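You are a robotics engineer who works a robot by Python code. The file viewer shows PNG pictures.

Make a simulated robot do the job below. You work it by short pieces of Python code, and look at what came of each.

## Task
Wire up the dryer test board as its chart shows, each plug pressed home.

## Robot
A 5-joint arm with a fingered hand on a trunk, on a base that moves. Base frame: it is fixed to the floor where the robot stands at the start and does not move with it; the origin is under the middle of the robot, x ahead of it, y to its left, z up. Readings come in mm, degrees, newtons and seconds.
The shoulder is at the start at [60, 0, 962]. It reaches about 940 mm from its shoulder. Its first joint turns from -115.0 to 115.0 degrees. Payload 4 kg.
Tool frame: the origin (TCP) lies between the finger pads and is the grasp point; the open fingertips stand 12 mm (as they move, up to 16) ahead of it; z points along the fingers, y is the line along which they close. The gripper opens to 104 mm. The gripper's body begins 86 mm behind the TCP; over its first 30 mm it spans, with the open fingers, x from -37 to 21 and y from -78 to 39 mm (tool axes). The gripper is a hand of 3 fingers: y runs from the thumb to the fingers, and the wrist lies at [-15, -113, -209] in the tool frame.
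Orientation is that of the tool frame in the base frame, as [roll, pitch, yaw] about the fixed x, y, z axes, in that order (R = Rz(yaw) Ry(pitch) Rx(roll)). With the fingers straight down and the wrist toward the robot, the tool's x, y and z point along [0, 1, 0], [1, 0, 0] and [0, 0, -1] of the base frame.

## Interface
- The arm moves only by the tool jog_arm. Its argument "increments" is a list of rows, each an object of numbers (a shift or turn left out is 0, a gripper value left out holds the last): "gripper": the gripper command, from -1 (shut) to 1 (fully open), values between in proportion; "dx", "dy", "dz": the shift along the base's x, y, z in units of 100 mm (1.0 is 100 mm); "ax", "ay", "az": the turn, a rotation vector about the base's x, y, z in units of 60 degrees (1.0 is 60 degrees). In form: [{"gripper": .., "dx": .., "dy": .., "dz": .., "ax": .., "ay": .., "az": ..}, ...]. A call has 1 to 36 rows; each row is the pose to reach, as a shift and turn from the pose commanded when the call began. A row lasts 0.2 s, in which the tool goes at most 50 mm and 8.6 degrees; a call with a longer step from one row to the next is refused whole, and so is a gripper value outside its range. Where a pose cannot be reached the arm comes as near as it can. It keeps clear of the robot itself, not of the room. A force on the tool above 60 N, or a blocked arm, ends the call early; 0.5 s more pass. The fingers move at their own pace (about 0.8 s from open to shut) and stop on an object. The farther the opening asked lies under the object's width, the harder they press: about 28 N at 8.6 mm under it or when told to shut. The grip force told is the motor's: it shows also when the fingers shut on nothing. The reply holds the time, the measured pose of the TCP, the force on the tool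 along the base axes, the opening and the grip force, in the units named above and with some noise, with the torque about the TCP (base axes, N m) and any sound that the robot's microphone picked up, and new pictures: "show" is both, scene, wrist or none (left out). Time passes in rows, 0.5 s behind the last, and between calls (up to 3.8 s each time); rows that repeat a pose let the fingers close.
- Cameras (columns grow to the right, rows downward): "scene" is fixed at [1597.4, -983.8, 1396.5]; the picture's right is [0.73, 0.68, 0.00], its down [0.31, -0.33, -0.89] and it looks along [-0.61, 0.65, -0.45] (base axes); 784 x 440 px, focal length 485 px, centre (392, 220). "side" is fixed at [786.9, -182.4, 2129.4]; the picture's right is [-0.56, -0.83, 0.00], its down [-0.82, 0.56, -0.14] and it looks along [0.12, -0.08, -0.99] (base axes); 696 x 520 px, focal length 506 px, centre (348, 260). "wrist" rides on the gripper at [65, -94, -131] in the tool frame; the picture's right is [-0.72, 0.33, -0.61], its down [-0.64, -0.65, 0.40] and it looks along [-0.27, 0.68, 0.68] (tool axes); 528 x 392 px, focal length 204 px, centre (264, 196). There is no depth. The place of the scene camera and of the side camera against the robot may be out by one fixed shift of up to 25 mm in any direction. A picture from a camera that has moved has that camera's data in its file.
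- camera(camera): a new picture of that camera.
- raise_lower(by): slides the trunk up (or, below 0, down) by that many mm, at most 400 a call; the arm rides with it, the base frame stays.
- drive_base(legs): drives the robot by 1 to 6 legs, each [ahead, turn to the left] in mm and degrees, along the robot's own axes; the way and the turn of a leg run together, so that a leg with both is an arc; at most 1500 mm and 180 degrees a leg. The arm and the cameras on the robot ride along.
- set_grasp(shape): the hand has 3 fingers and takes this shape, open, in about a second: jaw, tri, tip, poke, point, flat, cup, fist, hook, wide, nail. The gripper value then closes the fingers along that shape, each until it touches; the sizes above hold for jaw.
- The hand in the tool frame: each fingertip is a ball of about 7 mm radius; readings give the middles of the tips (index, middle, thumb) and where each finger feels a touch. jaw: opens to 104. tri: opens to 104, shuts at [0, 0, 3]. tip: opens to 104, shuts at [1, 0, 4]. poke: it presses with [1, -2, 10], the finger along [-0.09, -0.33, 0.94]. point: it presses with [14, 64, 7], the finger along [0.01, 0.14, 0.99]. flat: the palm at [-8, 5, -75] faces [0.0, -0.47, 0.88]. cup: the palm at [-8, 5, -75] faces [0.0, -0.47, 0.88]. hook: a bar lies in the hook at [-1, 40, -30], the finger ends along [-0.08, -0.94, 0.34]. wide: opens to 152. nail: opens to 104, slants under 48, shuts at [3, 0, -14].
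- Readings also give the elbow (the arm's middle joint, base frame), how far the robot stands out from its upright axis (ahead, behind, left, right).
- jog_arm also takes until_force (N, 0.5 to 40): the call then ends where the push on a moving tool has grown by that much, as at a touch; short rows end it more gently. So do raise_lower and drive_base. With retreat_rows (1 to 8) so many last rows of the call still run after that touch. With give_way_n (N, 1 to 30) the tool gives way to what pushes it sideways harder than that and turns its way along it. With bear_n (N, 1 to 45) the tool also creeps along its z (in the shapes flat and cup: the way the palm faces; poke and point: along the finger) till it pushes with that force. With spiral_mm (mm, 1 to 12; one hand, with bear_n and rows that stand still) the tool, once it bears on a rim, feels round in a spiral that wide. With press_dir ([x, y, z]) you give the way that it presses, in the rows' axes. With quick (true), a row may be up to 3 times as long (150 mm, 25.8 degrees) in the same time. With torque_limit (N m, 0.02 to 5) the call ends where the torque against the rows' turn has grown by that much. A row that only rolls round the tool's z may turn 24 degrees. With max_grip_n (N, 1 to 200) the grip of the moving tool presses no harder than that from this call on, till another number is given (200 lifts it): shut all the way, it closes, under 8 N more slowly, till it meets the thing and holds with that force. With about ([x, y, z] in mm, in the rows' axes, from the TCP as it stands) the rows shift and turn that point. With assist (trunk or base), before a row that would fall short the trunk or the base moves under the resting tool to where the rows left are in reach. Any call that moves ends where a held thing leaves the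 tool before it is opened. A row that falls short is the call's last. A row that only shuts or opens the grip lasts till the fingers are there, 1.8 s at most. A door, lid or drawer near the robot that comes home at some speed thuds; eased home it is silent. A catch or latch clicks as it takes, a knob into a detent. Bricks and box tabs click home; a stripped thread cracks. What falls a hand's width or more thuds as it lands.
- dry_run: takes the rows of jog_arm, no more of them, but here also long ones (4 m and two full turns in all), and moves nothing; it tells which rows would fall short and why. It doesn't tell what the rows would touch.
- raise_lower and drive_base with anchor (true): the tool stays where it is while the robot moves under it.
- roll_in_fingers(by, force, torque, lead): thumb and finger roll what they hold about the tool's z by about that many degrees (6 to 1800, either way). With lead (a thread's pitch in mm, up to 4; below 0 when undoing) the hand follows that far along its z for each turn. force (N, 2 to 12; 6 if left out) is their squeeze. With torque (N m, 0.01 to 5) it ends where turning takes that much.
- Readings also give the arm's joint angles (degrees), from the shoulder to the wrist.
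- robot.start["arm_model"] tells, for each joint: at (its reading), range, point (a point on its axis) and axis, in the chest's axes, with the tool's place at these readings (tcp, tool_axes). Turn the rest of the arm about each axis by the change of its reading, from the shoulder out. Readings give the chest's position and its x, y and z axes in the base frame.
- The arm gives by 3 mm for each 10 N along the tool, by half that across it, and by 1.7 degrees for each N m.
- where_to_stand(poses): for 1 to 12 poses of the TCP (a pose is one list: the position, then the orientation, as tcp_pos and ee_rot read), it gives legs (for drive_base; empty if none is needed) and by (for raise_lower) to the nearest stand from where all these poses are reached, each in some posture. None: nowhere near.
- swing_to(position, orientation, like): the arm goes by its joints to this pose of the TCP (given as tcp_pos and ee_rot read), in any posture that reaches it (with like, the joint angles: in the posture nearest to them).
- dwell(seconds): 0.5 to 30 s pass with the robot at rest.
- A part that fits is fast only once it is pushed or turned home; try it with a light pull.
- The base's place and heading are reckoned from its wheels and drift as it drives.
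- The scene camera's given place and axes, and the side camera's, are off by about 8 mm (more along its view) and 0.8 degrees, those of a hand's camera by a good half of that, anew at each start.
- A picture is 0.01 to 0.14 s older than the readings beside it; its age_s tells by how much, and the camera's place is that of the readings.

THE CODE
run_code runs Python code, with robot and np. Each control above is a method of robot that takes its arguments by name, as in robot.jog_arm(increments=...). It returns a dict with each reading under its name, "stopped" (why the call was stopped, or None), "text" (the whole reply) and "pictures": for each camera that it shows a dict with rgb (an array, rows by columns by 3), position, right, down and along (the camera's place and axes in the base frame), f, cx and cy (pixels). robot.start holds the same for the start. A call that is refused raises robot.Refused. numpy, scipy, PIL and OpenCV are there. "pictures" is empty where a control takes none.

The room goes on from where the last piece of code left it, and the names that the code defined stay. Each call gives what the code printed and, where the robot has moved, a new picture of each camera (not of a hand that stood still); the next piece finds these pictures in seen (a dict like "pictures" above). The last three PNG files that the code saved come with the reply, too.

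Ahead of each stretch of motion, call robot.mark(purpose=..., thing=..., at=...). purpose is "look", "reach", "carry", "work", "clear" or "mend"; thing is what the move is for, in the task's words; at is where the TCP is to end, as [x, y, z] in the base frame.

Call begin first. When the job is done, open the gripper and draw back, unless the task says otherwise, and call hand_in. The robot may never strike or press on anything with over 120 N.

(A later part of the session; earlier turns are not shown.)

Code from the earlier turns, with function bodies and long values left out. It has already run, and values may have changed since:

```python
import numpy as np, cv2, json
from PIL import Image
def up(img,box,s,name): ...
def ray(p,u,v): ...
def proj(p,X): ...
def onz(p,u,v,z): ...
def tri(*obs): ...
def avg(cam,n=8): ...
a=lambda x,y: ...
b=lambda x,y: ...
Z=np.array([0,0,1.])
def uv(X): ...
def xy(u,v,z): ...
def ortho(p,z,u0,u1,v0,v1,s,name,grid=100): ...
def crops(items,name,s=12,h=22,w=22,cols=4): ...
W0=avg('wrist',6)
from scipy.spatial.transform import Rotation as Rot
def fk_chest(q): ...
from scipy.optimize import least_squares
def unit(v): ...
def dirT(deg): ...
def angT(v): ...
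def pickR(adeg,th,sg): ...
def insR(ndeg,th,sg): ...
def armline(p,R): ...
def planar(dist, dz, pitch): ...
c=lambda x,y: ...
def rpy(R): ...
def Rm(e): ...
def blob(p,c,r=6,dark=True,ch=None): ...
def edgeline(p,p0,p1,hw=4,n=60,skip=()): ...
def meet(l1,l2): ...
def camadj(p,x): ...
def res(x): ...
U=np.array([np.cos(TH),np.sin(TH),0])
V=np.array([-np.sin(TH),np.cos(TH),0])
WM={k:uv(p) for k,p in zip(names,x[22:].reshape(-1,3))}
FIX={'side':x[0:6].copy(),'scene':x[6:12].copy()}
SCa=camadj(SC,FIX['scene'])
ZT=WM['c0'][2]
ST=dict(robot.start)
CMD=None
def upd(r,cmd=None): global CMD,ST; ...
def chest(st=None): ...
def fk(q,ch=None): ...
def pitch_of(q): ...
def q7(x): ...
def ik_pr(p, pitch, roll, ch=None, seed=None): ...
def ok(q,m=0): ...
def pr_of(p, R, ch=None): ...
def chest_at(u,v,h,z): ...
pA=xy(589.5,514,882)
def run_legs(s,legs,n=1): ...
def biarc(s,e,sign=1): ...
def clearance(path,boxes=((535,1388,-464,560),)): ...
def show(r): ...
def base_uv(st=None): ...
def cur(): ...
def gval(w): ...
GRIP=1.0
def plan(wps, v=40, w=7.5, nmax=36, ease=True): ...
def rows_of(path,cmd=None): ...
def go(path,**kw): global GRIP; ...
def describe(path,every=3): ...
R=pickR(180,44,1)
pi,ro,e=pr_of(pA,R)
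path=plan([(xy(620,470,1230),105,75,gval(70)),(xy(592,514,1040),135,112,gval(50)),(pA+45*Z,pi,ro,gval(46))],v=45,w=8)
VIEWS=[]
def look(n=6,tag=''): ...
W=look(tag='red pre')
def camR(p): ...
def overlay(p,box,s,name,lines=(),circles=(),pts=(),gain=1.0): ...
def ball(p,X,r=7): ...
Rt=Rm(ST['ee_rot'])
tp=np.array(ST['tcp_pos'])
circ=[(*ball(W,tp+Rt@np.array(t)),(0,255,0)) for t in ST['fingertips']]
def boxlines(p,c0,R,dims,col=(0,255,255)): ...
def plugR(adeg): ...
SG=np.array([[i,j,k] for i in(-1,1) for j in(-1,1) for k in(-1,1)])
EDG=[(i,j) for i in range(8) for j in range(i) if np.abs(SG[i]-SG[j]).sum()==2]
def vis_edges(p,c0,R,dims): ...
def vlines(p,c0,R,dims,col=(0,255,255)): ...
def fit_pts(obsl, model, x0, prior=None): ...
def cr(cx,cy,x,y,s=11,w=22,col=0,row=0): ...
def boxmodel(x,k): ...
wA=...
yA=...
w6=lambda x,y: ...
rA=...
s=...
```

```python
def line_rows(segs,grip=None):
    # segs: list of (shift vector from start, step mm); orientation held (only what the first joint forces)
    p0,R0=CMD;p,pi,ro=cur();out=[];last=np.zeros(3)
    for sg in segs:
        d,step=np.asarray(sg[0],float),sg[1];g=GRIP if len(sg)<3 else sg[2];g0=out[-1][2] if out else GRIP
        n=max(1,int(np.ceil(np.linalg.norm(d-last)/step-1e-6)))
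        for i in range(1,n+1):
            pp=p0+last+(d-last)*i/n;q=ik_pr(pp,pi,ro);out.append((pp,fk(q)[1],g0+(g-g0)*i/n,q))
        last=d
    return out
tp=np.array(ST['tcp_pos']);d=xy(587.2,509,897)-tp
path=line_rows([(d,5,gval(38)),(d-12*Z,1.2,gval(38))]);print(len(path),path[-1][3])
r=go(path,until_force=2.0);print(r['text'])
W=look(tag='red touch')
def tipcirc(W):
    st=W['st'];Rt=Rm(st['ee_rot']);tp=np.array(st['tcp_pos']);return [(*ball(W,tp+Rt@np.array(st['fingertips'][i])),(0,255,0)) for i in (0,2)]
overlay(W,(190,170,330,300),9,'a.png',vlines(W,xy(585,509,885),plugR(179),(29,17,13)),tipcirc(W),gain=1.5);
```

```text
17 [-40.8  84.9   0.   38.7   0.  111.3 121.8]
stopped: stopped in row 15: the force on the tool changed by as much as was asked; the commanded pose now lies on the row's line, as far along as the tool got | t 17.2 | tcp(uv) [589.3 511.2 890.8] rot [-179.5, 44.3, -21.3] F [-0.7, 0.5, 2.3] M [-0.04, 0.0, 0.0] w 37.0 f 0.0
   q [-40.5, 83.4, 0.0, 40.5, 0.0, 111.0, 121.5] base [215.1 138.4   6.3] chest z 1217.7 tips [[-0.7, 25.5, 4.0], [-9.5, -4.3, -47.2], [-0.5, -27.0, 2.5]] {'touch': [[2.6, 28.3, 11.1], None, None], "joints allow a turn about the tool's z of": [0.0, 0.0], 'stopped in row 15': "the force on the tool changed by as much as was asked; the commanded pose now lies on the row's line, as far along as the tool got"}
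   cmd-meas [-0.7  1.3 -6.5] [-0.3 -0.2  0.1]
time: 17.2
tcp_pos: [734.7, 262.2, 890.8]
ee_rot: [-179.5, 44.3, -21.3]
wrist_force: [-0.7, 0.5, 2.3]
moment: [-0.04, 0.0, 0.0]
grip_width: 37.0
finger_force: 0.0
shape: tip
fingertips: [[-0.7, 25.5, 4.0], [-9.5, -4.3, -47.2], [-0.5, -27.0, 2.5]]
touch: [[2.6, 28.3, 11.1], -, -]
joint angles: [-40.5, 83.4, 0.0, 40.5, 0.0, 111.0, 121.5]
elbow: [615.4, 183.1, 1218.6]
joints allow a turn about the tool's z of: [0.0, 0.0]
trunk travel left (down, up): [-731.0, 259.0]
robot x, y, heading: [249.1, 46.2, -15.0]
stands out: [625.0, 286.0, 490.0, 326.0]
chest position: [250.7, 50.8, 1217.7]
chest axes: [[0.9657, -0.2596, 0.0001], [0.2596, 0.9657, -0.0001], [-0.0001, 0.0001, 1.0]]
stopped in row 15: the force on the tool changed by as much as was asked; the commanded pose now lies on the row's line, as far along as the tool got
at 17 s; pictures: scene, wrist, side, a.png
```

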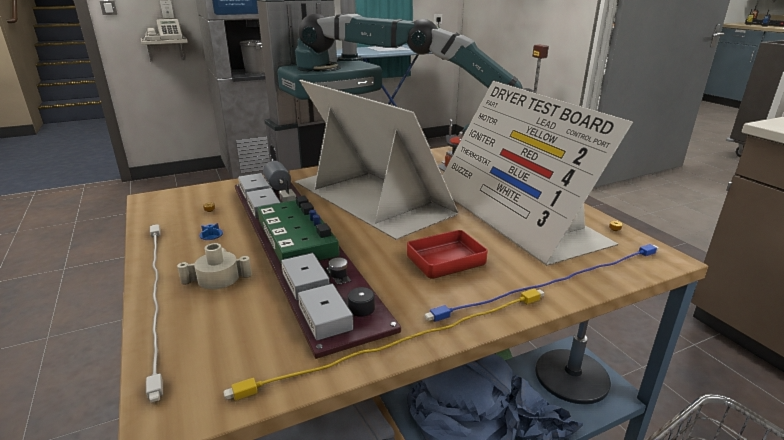

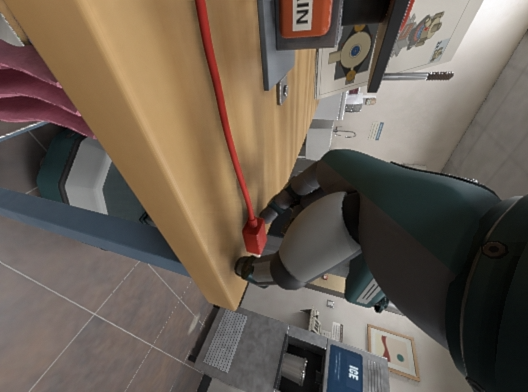

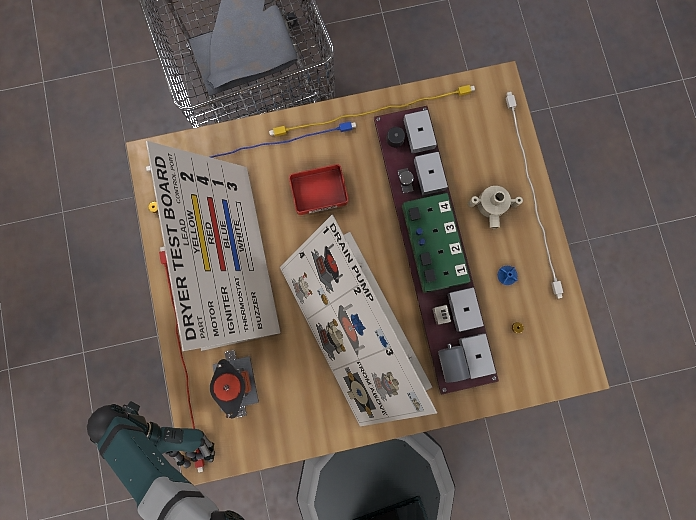

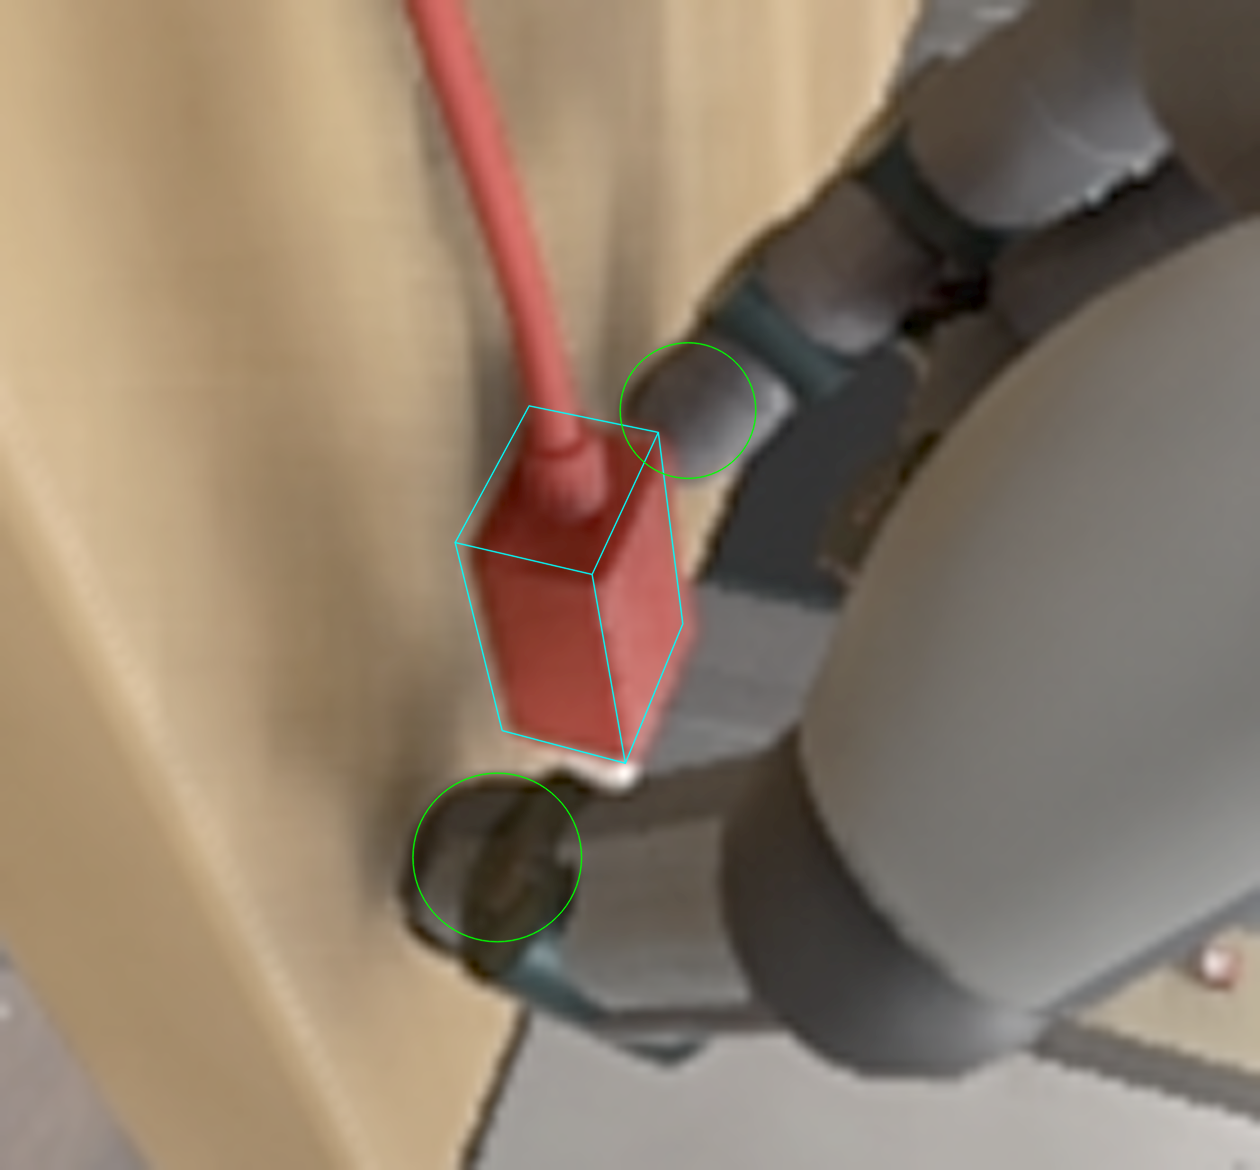

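```python
w9=lambda x,y:(190+x/9,170+y/9)
rA2=[((-1,1,1),(670,445)),((-1,-1,1),(600,582)),((-1,-1,-1),(466,552)),((1,1,1),(697,630)),((1,-1,1),(638,768)),((1,-1,-1),(510,735))]
O=[(VIEWS[-2],k,w6(*q)) for k,q in rA]+[(W,k,w9(*q)) for k,q in rA2]
s=fit_pts(O,boxmodel,[589,514,880,180,29,18,15]);print(s.x,s.cost,'bottom',s.x[2]-s.x[6]/2)
s=fit_pts(O[6:],boxmodel,[589,514,880,180,29,18,15],lambda x:[(x[2]-x[6]/2-881)*5]);print(s.x,s.cost)
s=fit_pts(O[:6],boxmodel,[589,514,880,180,29,18,15],lambda x:[(x[2]-x[6]/2-881)*5]);print(s.x,s.cost)
Rt=Rm(ST['ee_rot']);tp=np.array(ST['tcp_pos']);print(np.round(Rt.T@(W['position']-tp),2).tolist(),[uv(tp+Rt@np.array(t)) for t in ST['fingertips']])
```

```text
[591.1 513.1 888.5 179.   27.5  16.2  12.3] 16.139209522503474 bottom 882.3969930560387
[588.2 511.7 887.5 179.5  28.   16.3  12.9] 1.3527861171089557
[588.8 511.  887.  178.6  28.1  16.7  11.9] 6.381825888512727
[63.27, -92.91, -130.24] [array([585.8, 485.7, 888.3]), array([615.5, 515. , 931.2]), array([587.3, 538.2, 889.5])]
at 17 s; pictures: none, as the robot has not moved
```

```python
d=1.5*U-0.3*V+0.6*Z
path=line_rows([(d,5,gval(26)),(d,5,gval(16)),(d,5,-1),(d,5,-1)])
r=go(path);print(r['text'])
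W=look(tag='red closed')
overlay(W,(190,170,330,300),9,'a.png',vlines(W,xy(588.3,511.5,887.3),plugR(179),(28,16.4,12.5)),tipcirc(W),gain=1.5);
```

```text
stopped: None | t 18.6 | tcp(uv) [589.1 511.1 892.6] rot [-179.4, 44.3, -21.3] F [-0.3, 0.1, -0.1] M [0.01, 0.0, 0.0] w 17.7 f 16.6
   q [-40.3, 83.8, 0.0, 39.5, 0.0, 111.5, 121.4] base [215.3 138.6   6.2] chest z 1217.7 tips [[1.6, 14.5, 3.1], [-8.6, -4.2, -56.5], [0.4, -13.6, 1.9]] {'mean force': [0.06, -0.15, -0.12], 'touch': [[1.4, 9.0, 2.8], None, [0.4, -8.6, 2.4]], "joints allow a turn about the tool's z of": [0.0, 0.0]}
   cmd-meas [ 1.7 -0.2 -1.2] [-0.1 -0.1  0.1]
time: 18.6
tcp_pos: [734.5, 262.2, 892.6]
ee_rot: [-179.4, 44.3, -21.3]
wrist_force: [-0.3, 0.1, -0.1]
mean force: [0.06, -0.15, -0.12]
moment: [0.01, 0.0, 0.0]
grip_width: 17.7
finger_force: 16.6
shape: tip
fingertips: [[1.6, 14.5, 3.1], [-8.6, -4.2, -56.5], [0.4, -13.6, 1.9]]
touch: [[1.4, 9.0, 2.8], -, [0.4, -8.6, 2.4]]
joint angles: [-40.3, 83.8, 0.0, 39.5, 0.0, 111.5, 121.4]
elbow: [616.2, 180.6, 1213.1]
joints allow a turn about the tool's z of: [0.0, 0.0]
trunk travel left (down, up): [-731.0, 259.0]
robot x, y, heading: [249.1, 46.2, -15.1]
stands out: [627.0, 286.0, 490.0, 326.0]
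chest position: [250.9, 50.9, 1217.7]
chest axes: [[0.9657, -0.2597, 0.0], [0.2597, 0.9657, -0.0002], [0.0001, 0.0002, 1.0]]
at 19 s; pictures: scene, wrist, side, a.png
```

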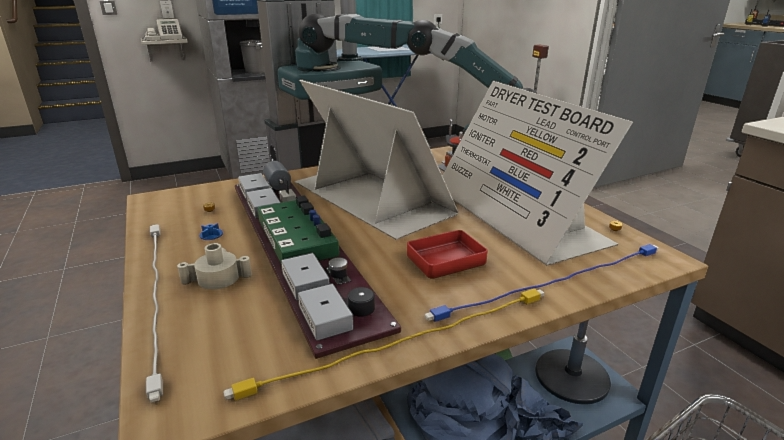

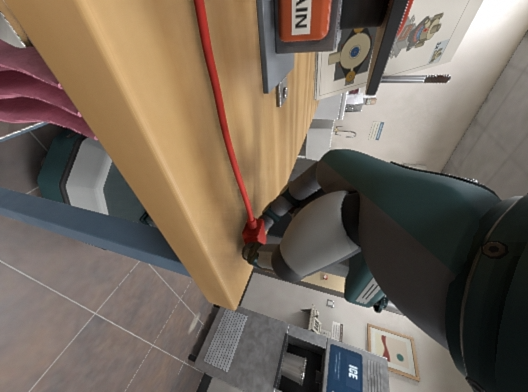

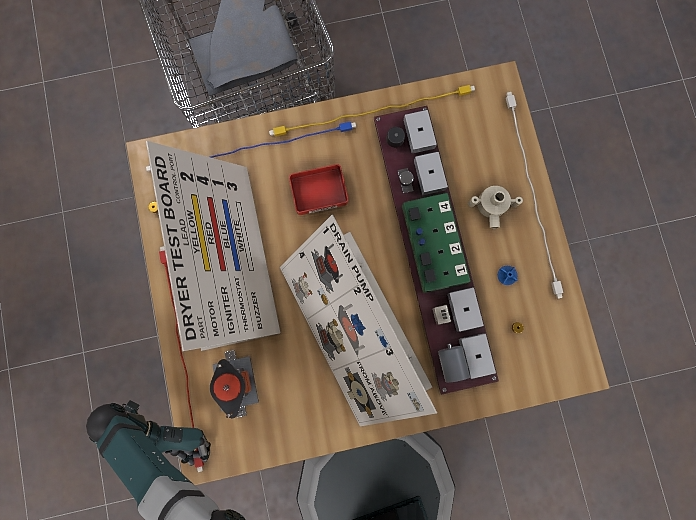

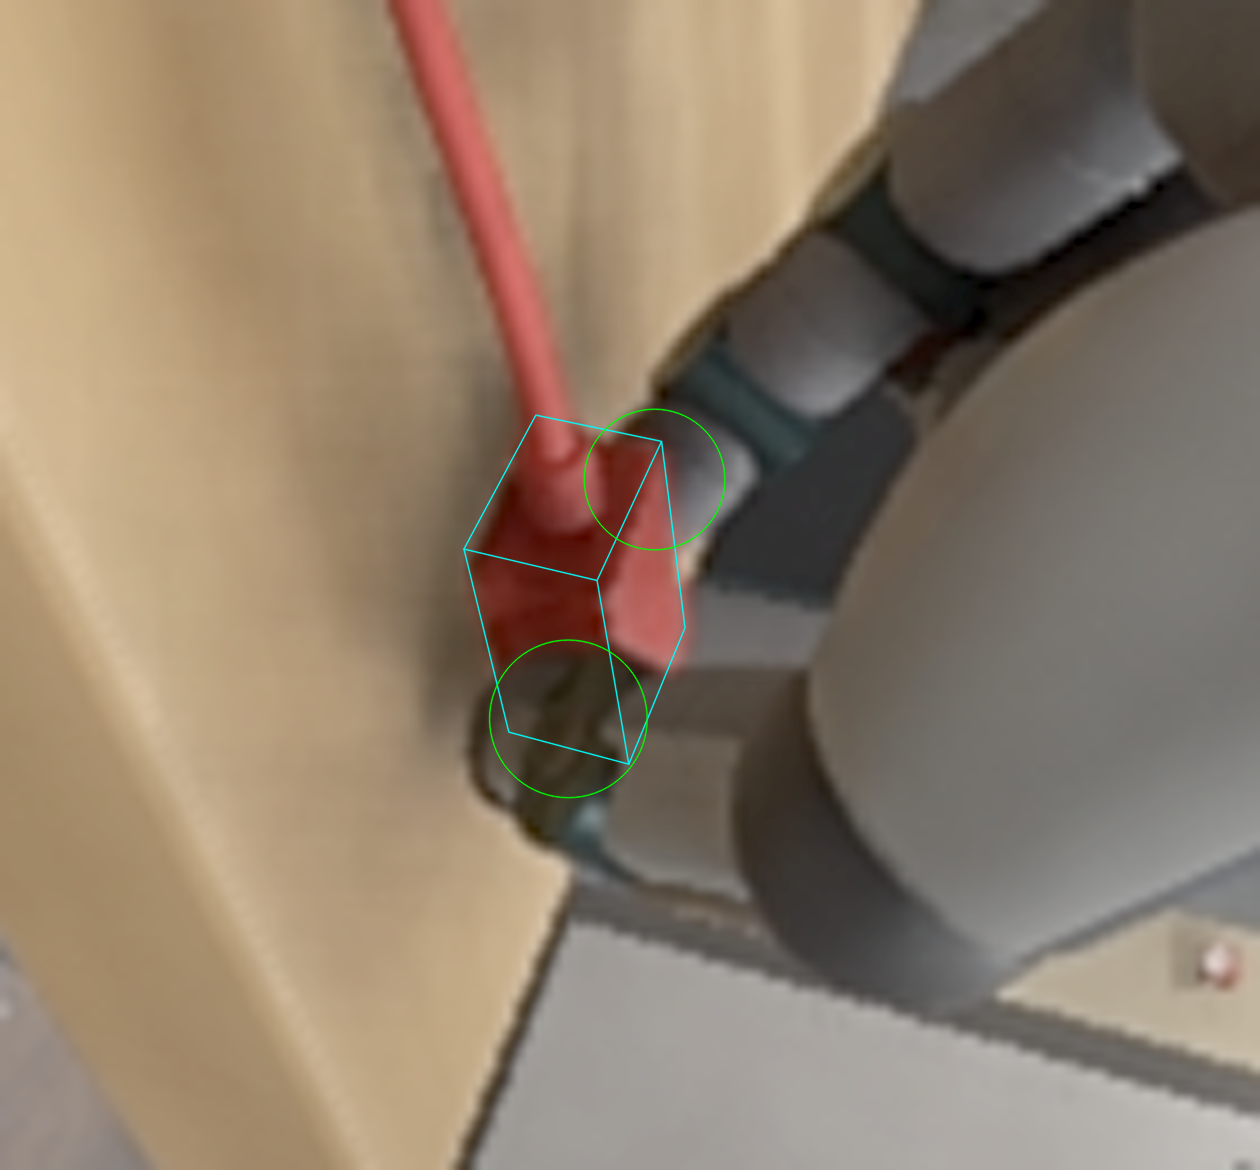

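```python
ZT=880.5
Rt=Rm(ST['ee_rot']);tp=np.array(ST['tcp_pos'])
G0=(Rt.T@(xy(588.3,511.5,887.3)-tp),Rt.T@plugR(179));print(G0[0],np.round(G0[1],3).tolist())
robot.mark(purpose='carry',thing='red lead',at=[float(k) for k in xy(791,-168,938)])
p,pi,ro=cur()
path=plan([(p+xy(4,0,40),pi-1,ro),(xy(630,511,1040),132,ro),(xy(700,511,1180),112,ro-4)],v=32,w=6)
describe(path)
r=go(path)
W=look(tag='red lifted')
def held(st=None,G=None):
    st=st or ST;G=G or G0;Rt=Rm(st['ee_rot']);return np.array(st['tcp_pos'])+Rt@G[0],Rt@G[1]
PD=(28,16.4,12.5)
overlay(W,(190,170,330,300),9,'a.png',vlines(W,*held(),PD),tipcirc(W),gain=1.5);
```

```text
[ 3.1 -0.4  4.4] [[-0.716, -0.012, -0.698], [-0.01, 1.0, -0.007], [0.698, 0.002, -0.716]]
11 rows; all in range: True
[591.9 510.8 906.9] wrist [ 727.5  621.9 1068.7] cam [730.4 603.4 956.6] q [-40.4  81.1  42.4 111.2 121.5] g -1.00
[613.3 510.9 997.5] wrist [ 737.3  602.8 1179.3] cam [ 749.5  593.9 1066.6] q [-38.6  65.7  54.2 107.8 121.5] g -1.00
[ 648.7  511.  1083.9] wrist [ 748.7  570.9 1292. ] cam [ 776.3  576.8 1181.9] q [-35.8  53.3  58.8 104.3 121. ] g -1.00
[ 692.   511.  1166.7] wrist [ 760.8  535.6 1393.7] cam [ 804.1  557.9 1291. ] q [-32.7  45.6  56.  102.5 118.1] g -1.00
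[ 700.  511. 1180.] wrist [ 762.7  529.5 1409.4] cam [ 808.7  554.5 1308.5] q [-32.1  44.7  55.1 102.2 117.5] g -1.00
stopped: None | t 21.9 | tcp(uv) [ 699.4  510.7 1178.7] rot [-153.9, 19.7, -12.4] F [1.0, 0.2, 0.5] M [0.0, 0.01, -0.01] w 14.4 f 28.0
   q [-32.1, 45.2, 0.0, 54.4, 0.0, 102.8, 117.7] base [215.2 138.4   6.2] chest z 1217.7 tips [[1.3, 13.5, 2.9], [-7.8, -4.1, -59.5], [0.3, -12.8, 1.7]] {'touch': [[1.0, 8.8, 2.5], None, [0.1, -8.8, 1.8]], "joints allow a turn about the tool's z of": [0.0, 0.0]}
   cmd-meas [0.6 0.3 1.3] [ 0.4 -0.2  0.1]
at 23 s; pictures: scene, wrist, side, a.png
```

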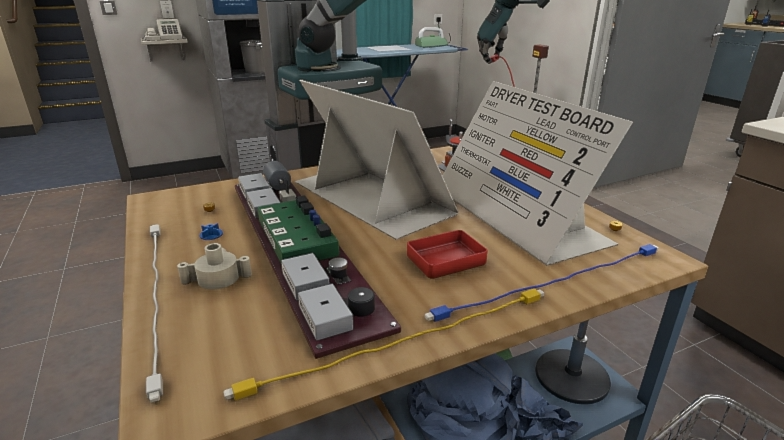

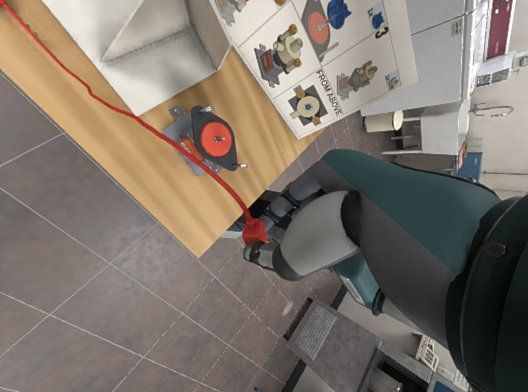

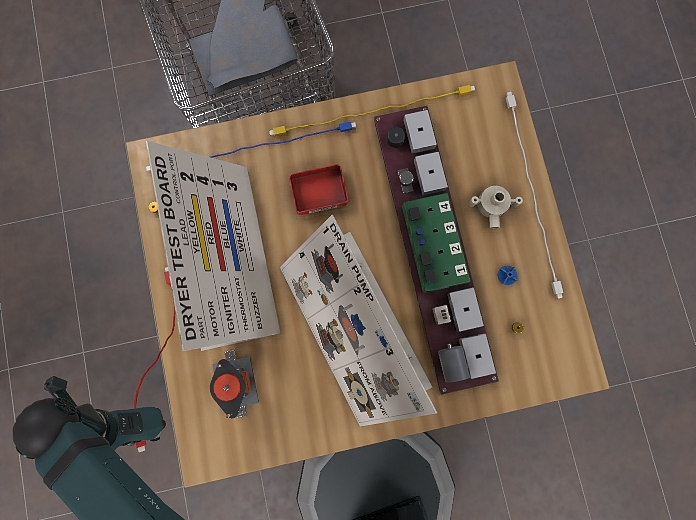

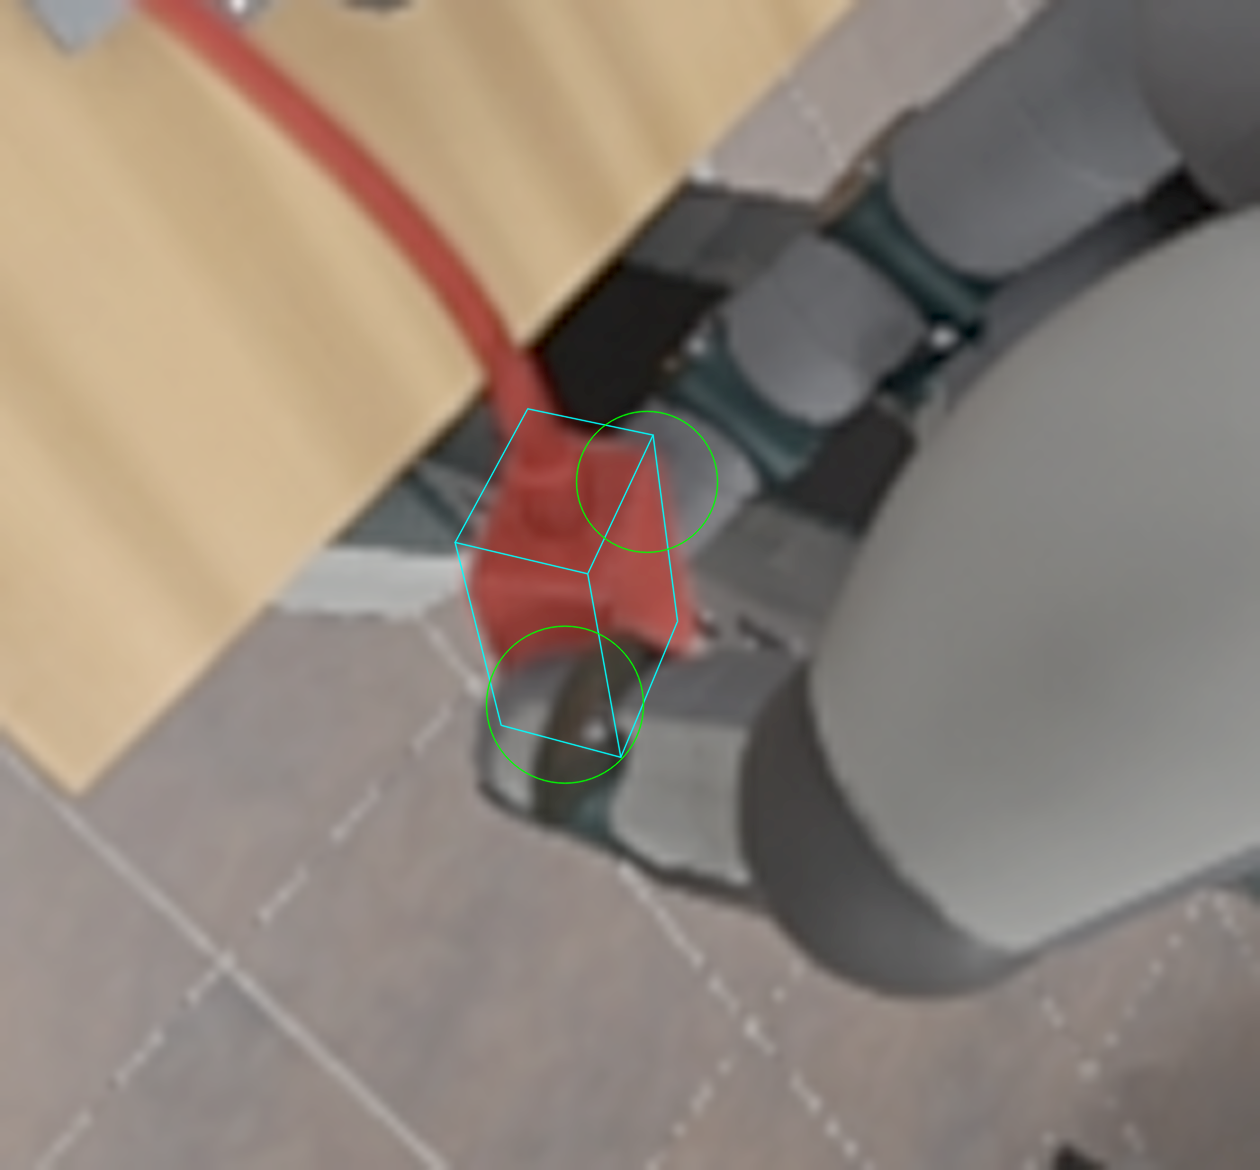

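```python
i1=overlay(VIEWS[-2],(232,205,280,260),14,None,gain=1.6);i2=overlay(VIEWS[-1],(232,205,280,260),14,None,gain=1.6)
Image.fromarray(np.hstack([i1,i2])).save('a.png')
def fixed(cam,n=4): return camadj(avg(cam,n),FIX[cam])
S1=fixed('side');S2=fixed('scene')
i1=overlay(S1,(20,360,180,480),6,None,vlines(S1,*held(),PD),gain=1.5);i2=overlay(S2,(460,0,560,90),8,None,vlines(S2,*held(),PD),gain=1.5)
Image.fromarray(np.hstack([i1,i2])).save('b.png')
```

```text
at 23 s; pictures: a.png, b.png
```

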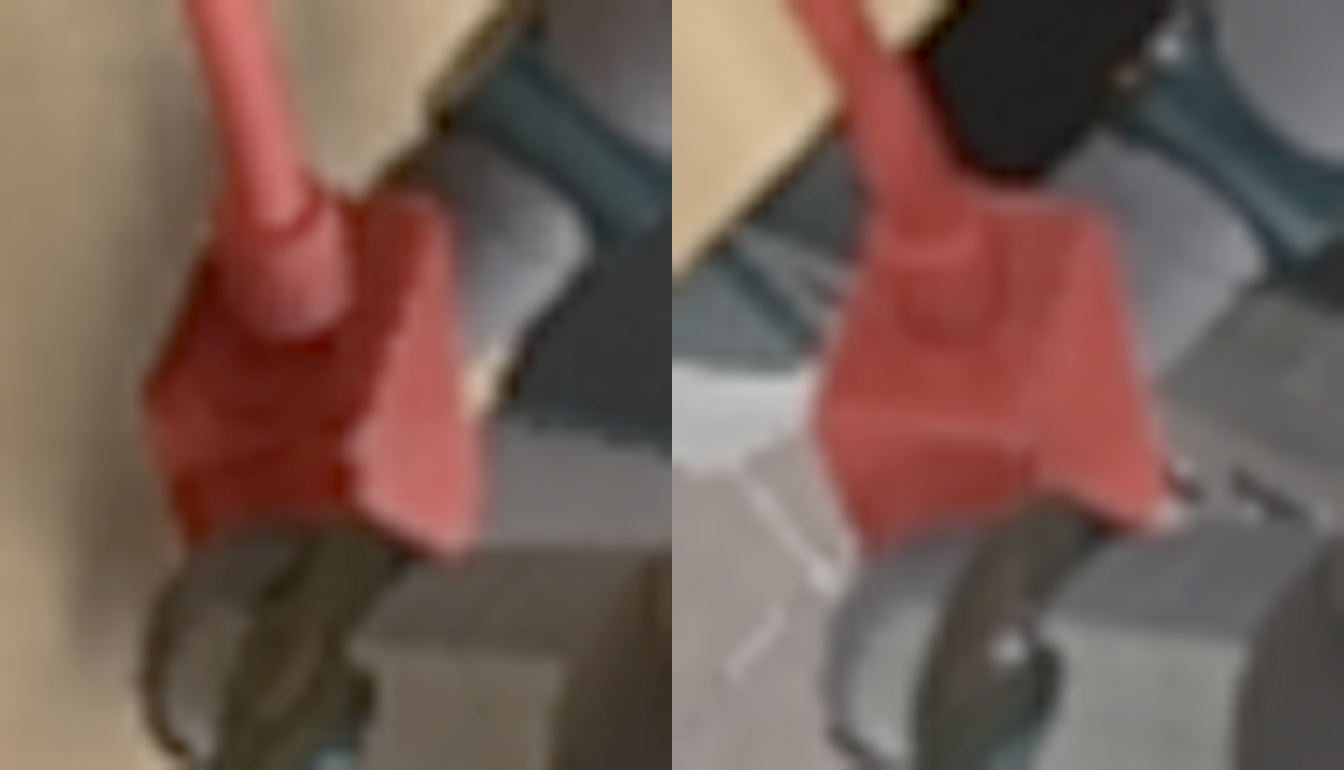

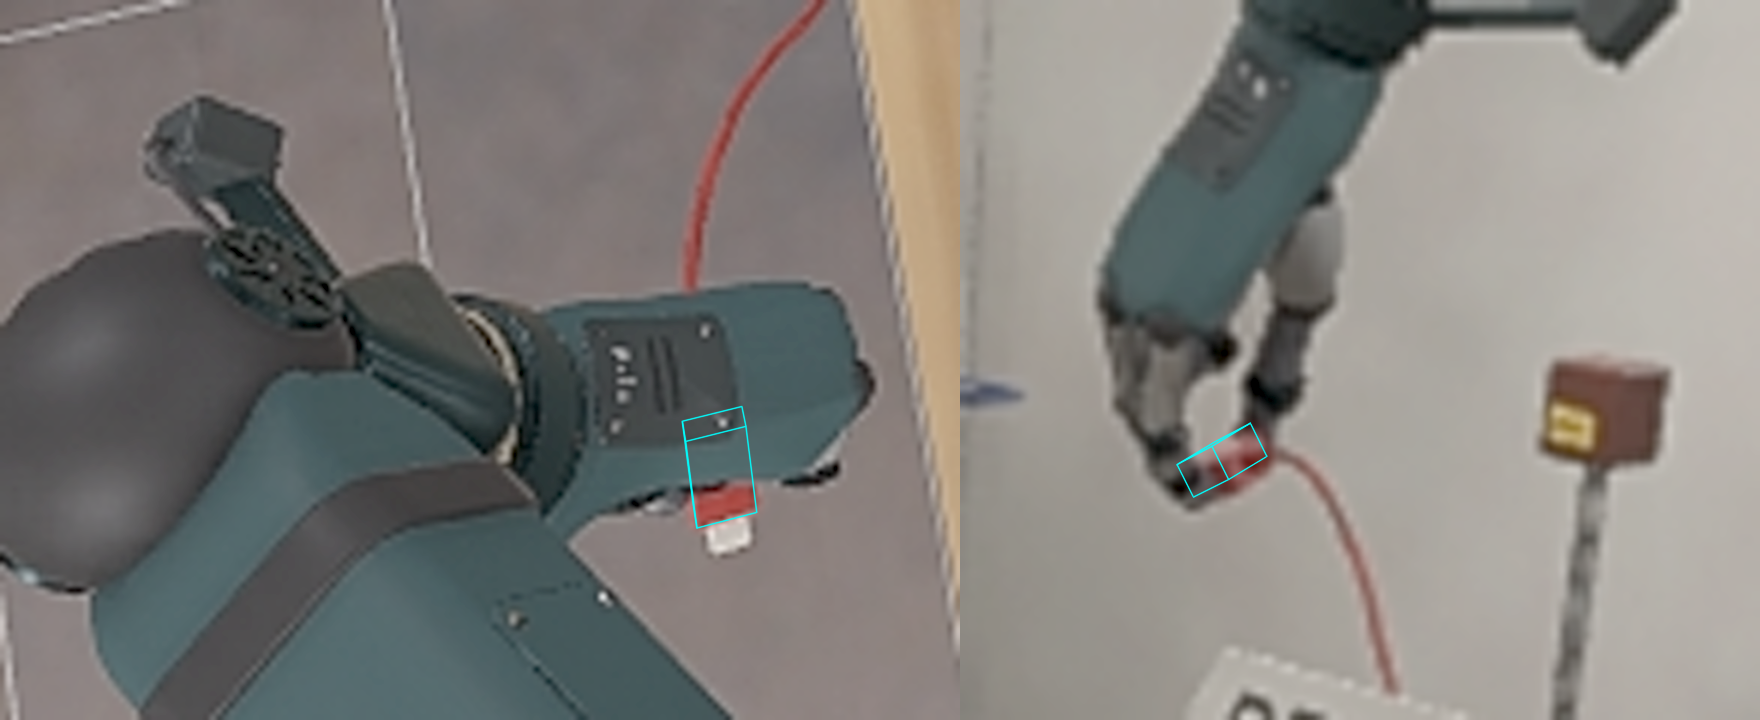

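```python
E_R=None
def extr():
    Rs=[];ts=[]
    for v in [dict(W0,st=robot.start)]+VIEWS:
        Rt=Rm(v['st']['ee_rot']);Rs.append(Rt.T@camR(v));ts.append(Rt.T@(v['position']-np.array(v['st']['tcp_pos'])))
    return np.mean(ts,0),Rot.from_matrix(Rs).mean().as_matrix(),np.std(ts,0)
E_t,E_R,sd=extr();print(E_t,sd)
E_t=np.array([65.,-94,-131])
def toolcam(v):
    q=dict(v);q['position']=E_t.copy();q['right'],q['down'],q['along']=E_R.T;return q
def toolpose(v):
    R=camR(v)@E_R.T;return v['position']-R@E_t,R
def lab(v):
    if 'lab' not in v: v['lab']=cv2.cvtColor(v['rgb'].astype(np.float32)/255,cv2.COLOR_RGB2Lab)
    return v['lab']
def search(v,q,n,hw):
    s=np.arange(-hw-.75,hw+.76,.25);t=np.array([-n[1],n[0]]);vals=0
    for k in (-.5,0,.5):
        pts=(q+k*t+s[:,None]*n-.5).astype(np.float32);vals=vals+cv2.remap(lab(v),pts[:,0][None],pts[:,1][None],cv2.INTER_CUBIC)[0]/3
    g=np.linalg.norm((vals[4:]-vals[:-4])*[1,.8,.8],axis=1);ss=s[2:-2];gw=g*np.exp(-.5*(ss/(hw*1.2))**2);i=int(np.argmax(gw))
    while 0<i<len(g)-1 and max(g[i-1],g[i+1])>g[i]: i+=1 if g[i+1]>g[i-1] else -1
    if i in(0,len(g)-1): return None
    den=g[i-1]-2*g[i]+g[i+1];return ss[i]+(.25*.5*(g[i-1]-g[i+1])/den if den<0 else 0),g[i]
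def edgefit(segfn,x0,prior,hws=(2.5,2,1.5,1.5),gmin=3,step=1.5,sig=.35):
    # segfn(x)-> list of (view, A, B, maskfn) ; edges are searched along their normals
    x=np.array(x0,float)
    for hw in hws:
        M=[]
        for si,(v,A,B,mask) in enumerate(segfn(x,x)):
            qa,qb=proj(v,A),proj(v,B);L=np.linalg.norm(qb-qa)
            if L<3: continue
            d=(qb-qa)/L;n=np.array([-d[1],d[0]]);m=min(int(L/step),40)
            for t in np.linspace(1.5/L,1-1.5/L,max(m,2)):
                X=A+(B-A)*t;q=proj(v,X)
                if not(4<q[0]<v['rgb'].shape[1]-4 and 4<q[1]<v['rgb'].shape[0]-4) or (mask and mask(q,X)): continue
                e=search(v,q,n,hw)
                if e and e[1]>gmin: M.append((si,t,q+n*e[0],n,min(1,e[1]/12)))
        xs=x.copy();si=np.array([m[0] for m in M]);T=np.array([m[1] for m in M]);Q=np.array([m[2] for m in M]);N=np.array([m[3] for m in M]);Wt=np.array([m[4] for m in M])
        def f(x):
            r=np.zeros(len(M))
            for k,(v,A,B,_) in enumerate(segfn(x,xs)):
                m=si==k
                if m.any(): r[m]=((proj(v,A+(B-A)*T[m,None])-Q[m])*N[m]).sum(1)
            r=r*Wt/sig;r=np.sign(r)*np.sqrt(2*np.log1p(r*r/2))
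            return np.r_[r,prior(x)]
        s=least_squares(f,x,x_scale='jac');x=s.x
    s.M=M;s.sd=np.sqrt(np.diag(np.linalg.pinv(s.jac.T@s.jac)));s.rms=np.sqrt(np.mean(s.fun[:len(M)]**2))*sig;return s
def boxsegs(v,c0,R,dims,ref=None,mask=None,bev=0.25):
    c1,R1,d1=ref or (c0,R,dims);P=c0+(SG*(np.array(dims)/2-bev))@R.T
    return [(v,P[i],P[j],mask) for i,j,n in vis_edges(v,c1,R1,d1)]
def segdist(q,a_,b_):
    d=b_-a_;t=np.clip((q-a_)@d/(d@d),0,1);return np.linalg.norm(q-a_-t*d)
def cordmask(v,c0,R,L=28,ext=16,r=4.2):
    a_=c0-R[:,0]*L/2;b_=a_-R[:,0]*ext;qa,qb=proj(v,a_),proj(v,b_);rr=v['f']*r/((b_-v['position'])@v['along'])
    if (v['position']-a_)@R[:,0]>0: return lambda q,X: False
    return lambda q,X: segdist(q,qa,qb)<rr+.5
# plug size from the two open-hand pictures
vs=VIEWS[0:2]
def sf(x,xs):
    out=[]
    for i,v in enumerate(vs):
        g=lambda x:(xy(*x[:3])+i*x[7:10],plugR(x[3]),x[4:7]);out+=boxsegs(v,*g(x),ref=g(xs),mask=cordmask(v,*g(xs)[:2]))
    return out
s=edgefit(sf,[588.3,511.5,887.3,179,28,16.4,12.5,0,0,0],lambda x:np.r_[x[7:10]/1,(x[2]-x[6]/2-ZT)/.7]);print(s.x,s.sd,s.rms,len(s.M))
ims=[overlay(v,(*(proj(v,xy(*s.x[:3]))-25),*(proj(v,xy(*s.x[:3]))+25)),14,None,vlines(v,xy(*s.x[:3])+i*s.x[7:10],plugR(s.x[3]),s.x[4:7]),gain=1.5) for i,v in enumerate(vs)]
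Image.fromarray(np.hstack([i[:680,:680] for i in ims])).save('a.png')
```

```text
[  65.   -94.  -131.3] [1.  1.  0.9]
[589.  511.5 887.2 180.1  28.3  17.3  13.1   0.2   0.6   0.6] [1.  0.6 0.6 0.3 0.3 0.2 0.1 0.7 0.2 0.3] 0.22670831990407425 176
at 23 s; pictures: a.png
```

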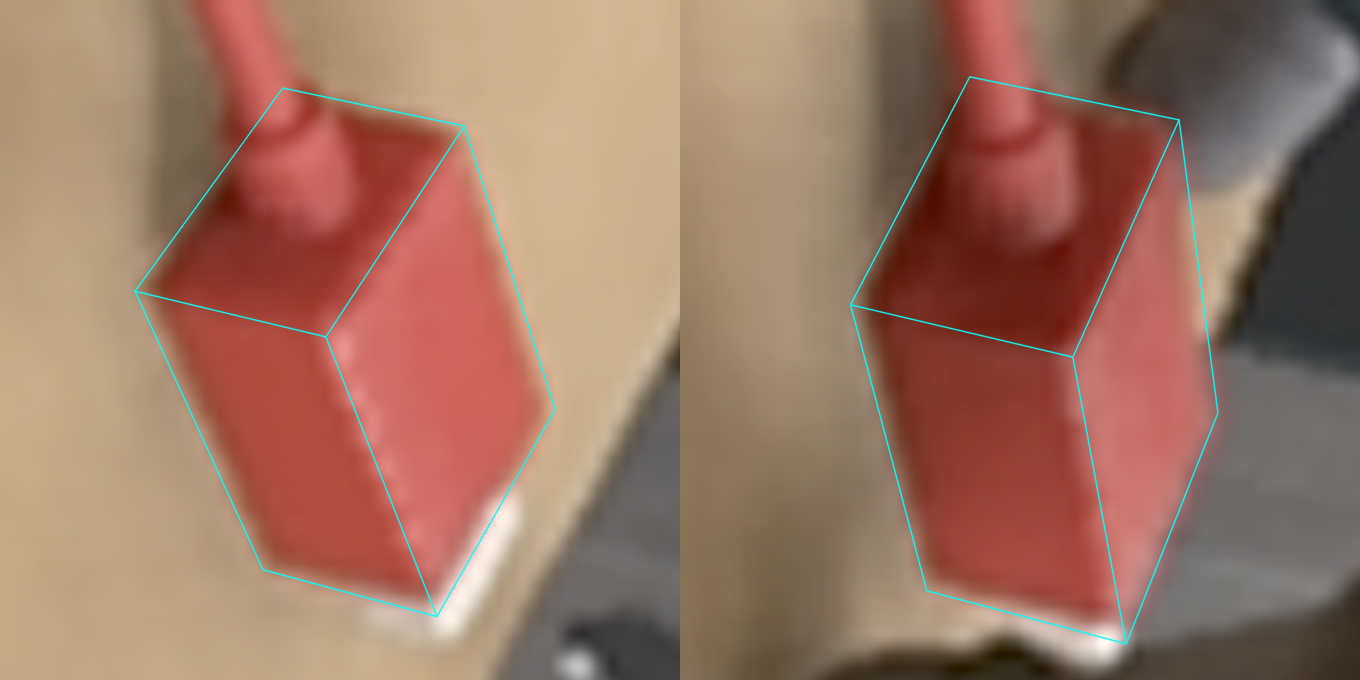

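```python
PD=np.array([28.3,17.3,13.1])
THUMB=np.array([(238,262),(241,249),(245,243.2),(250,240.8),(257,238.3),(266,241),(280,240),(280,262)],np.float32)
def inhand(v,G,name=None,sp=1.5,sr=(3,15,3),thumb=None,quiet=False):
    tv=toolcam(v);th=THUMB if thumb is None else thumb
    g=lambda x:(G[0]+x[:3],Rot.from_rotvec(np.radians(x[3:6])).as_matrix()@G[1],PD)
    def sf(x,xs):
        cm=cordmask(tv,*g(xs)[:2]);return boxsegs(tv,*g(x),ref=g(xs),mask=lambda q,X: cm(q,X) or cv2.pointPolygonTest(th,(float(q[0]),float(q[1])),True)>-1)
    s=edgefit(sf,np.zeros(6),lambda x:np.r_[x[0]/sp,x[1]/min(sp,.7),x[2]/sp,x[3:]/np.array(sr)],hws=(2,1.5,1.2),step=1)
    c0,R,_=g(s.x);a_=R[:,0]
    if not quiet: print('in hand: centre',c0,'tilt %.1f'%np.degrees(np.arcsin(a_[2])),'axis y %.1f'%np.degrees(np.arcsin(a_[1])),'change',s.x,'sd',s.sd,'rms %.2f'%s.rms,len(s.M))
    im=overlay(tv,(228,205,284,265),12,name,vlines(tv,c0,R,PD),pts=[(m[2],(255,255,0)) for m in s.M],gain=1.5)
    return (c0,R),im
p1,R1=toolpose(VIEWS[1]);G0=(R1.T@(xy(589.2,512.1,887.8)-p1),R1.T@plugR(180));print(G0[0],np.degrees(np.arcsin(G0[1][:,0])))
Ga,i1=inhand(VIEWS[2],G0);Gb,i2=inhand(VIEWS[3],Ga)
r=upd(robot.raise_lower(by=250));show(r)
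W=look(tag='red hanging');Gc,i3=inhand(W,Gb)
Image.fromarray(np.hstack([i1,i2,i3])).save('a.png')
```

```text
[ 3.6 -2.1  1.5] [-45.8   0.3  44.2]
in hand: centre [ 3.4 -2.4  2. ] tilt 45.3 axis y 2.7 change [-0.2 -0.3  0.5  1.   1.  -4.4] sd [0.3 0.6 0.6 1.6 0.9 1.1] rms 0.17 58
in hand: centre [ 2.8 -2.2  2.6] tilt 42.8 axis y 3.8 change [-0.7  0.2  0.7 -0.  -2.5 -1.6] sd [0.3 0.6 0.7 1.1 0.9 1. ] rms 0.18 58
stopped: None | t 25.9 | tcp(uv) [ 699.6  510.9 1427.2] rot [-153.9, 19.7, -12.5] F [-1.4, 0.2, -0.2] M [0.02, 0.02, 0.0] w 14.5 f 27.7
   q [-32.1, 45.2, 0.0, 54.1, 0.0, 103.1, 117.7] base [214.3 138.7   6.2] chest z 1464.5 tips [[1.3, 13.5, 2.9], [-7.8, -4.1, -59.5], [0.3, -12.8, 1.7]] {'touch': [[1.4, 9.4, 3.1], None, [0.3, -8.2, 2.2]]}
in hand: centre [ 3.1 -2.   2.9] tilt 41.1 axis y 1.6 change [ 0.3  0.2  0.2  1.  -1.7  2. ] sd [0.3 0.5 0.7 1.  0.9 0.9] rms 0.14 63
at 27 s; pictures: scene, wrist, side
```

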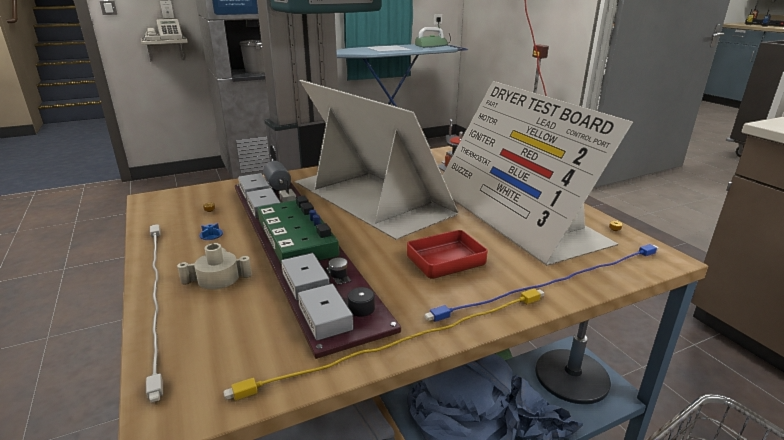

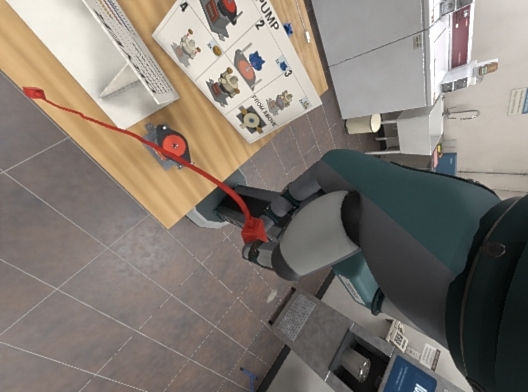

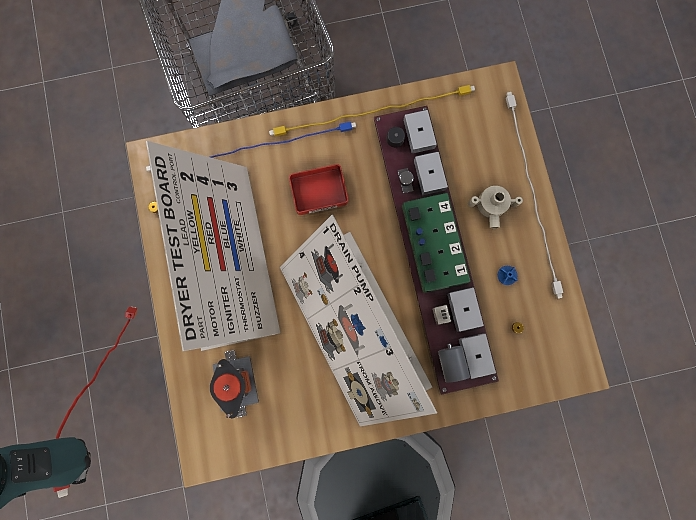

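```python
out=[]
for i in range(3):
    r=robot.camera(camera='wrist');W=dict(r['pictures']['wrist']);print(r['text'],W['age_s']);G_,im=inhand(W,Gc);out.append(W['rgb'])
S1=fixed('side',1);S2=fixed('scene',1)
Image.fromarray(np.hstack(out)).save('a.png');Image.fromarray(np.hstack([S1['rgb'][80:],S2['rgb']])).save('b.png');Image.fromarray(np.hstack([i1,i2,i3])).save('c.png')
```

```text
taken 0.035
in hand: centre [ 3.2 -2.1  3.1] tilt 39.6 axis y -0.7 change [ 0.2 -0.1  0.2  0.2 -1.5  2.9] sd [0.3 0.5 0.7 1.  0.8 0.8] rms 0.15 69
taken 0.023
in hand: centre [ 3.1 -2.   3.2] tilt 39.4 axis y -0.5 change [ 0.   0.   0.4  0.2 -1.7  2.6] sd [0.3 0.5 0.7 1.  0.9 0.9] rms 0.17 65
taken 0.041
in hand: centre [ 3.1 -1.8  3.4] tilt 39.8 axis y 0.9 change [ 0.1  0.2  0.5 -0.6 -1.3  1.5] sd [0.3 0.5 0.7 1.  0.8 0.9] rms 0.14 66
at 32 s; pictures: a.png, b.png
```

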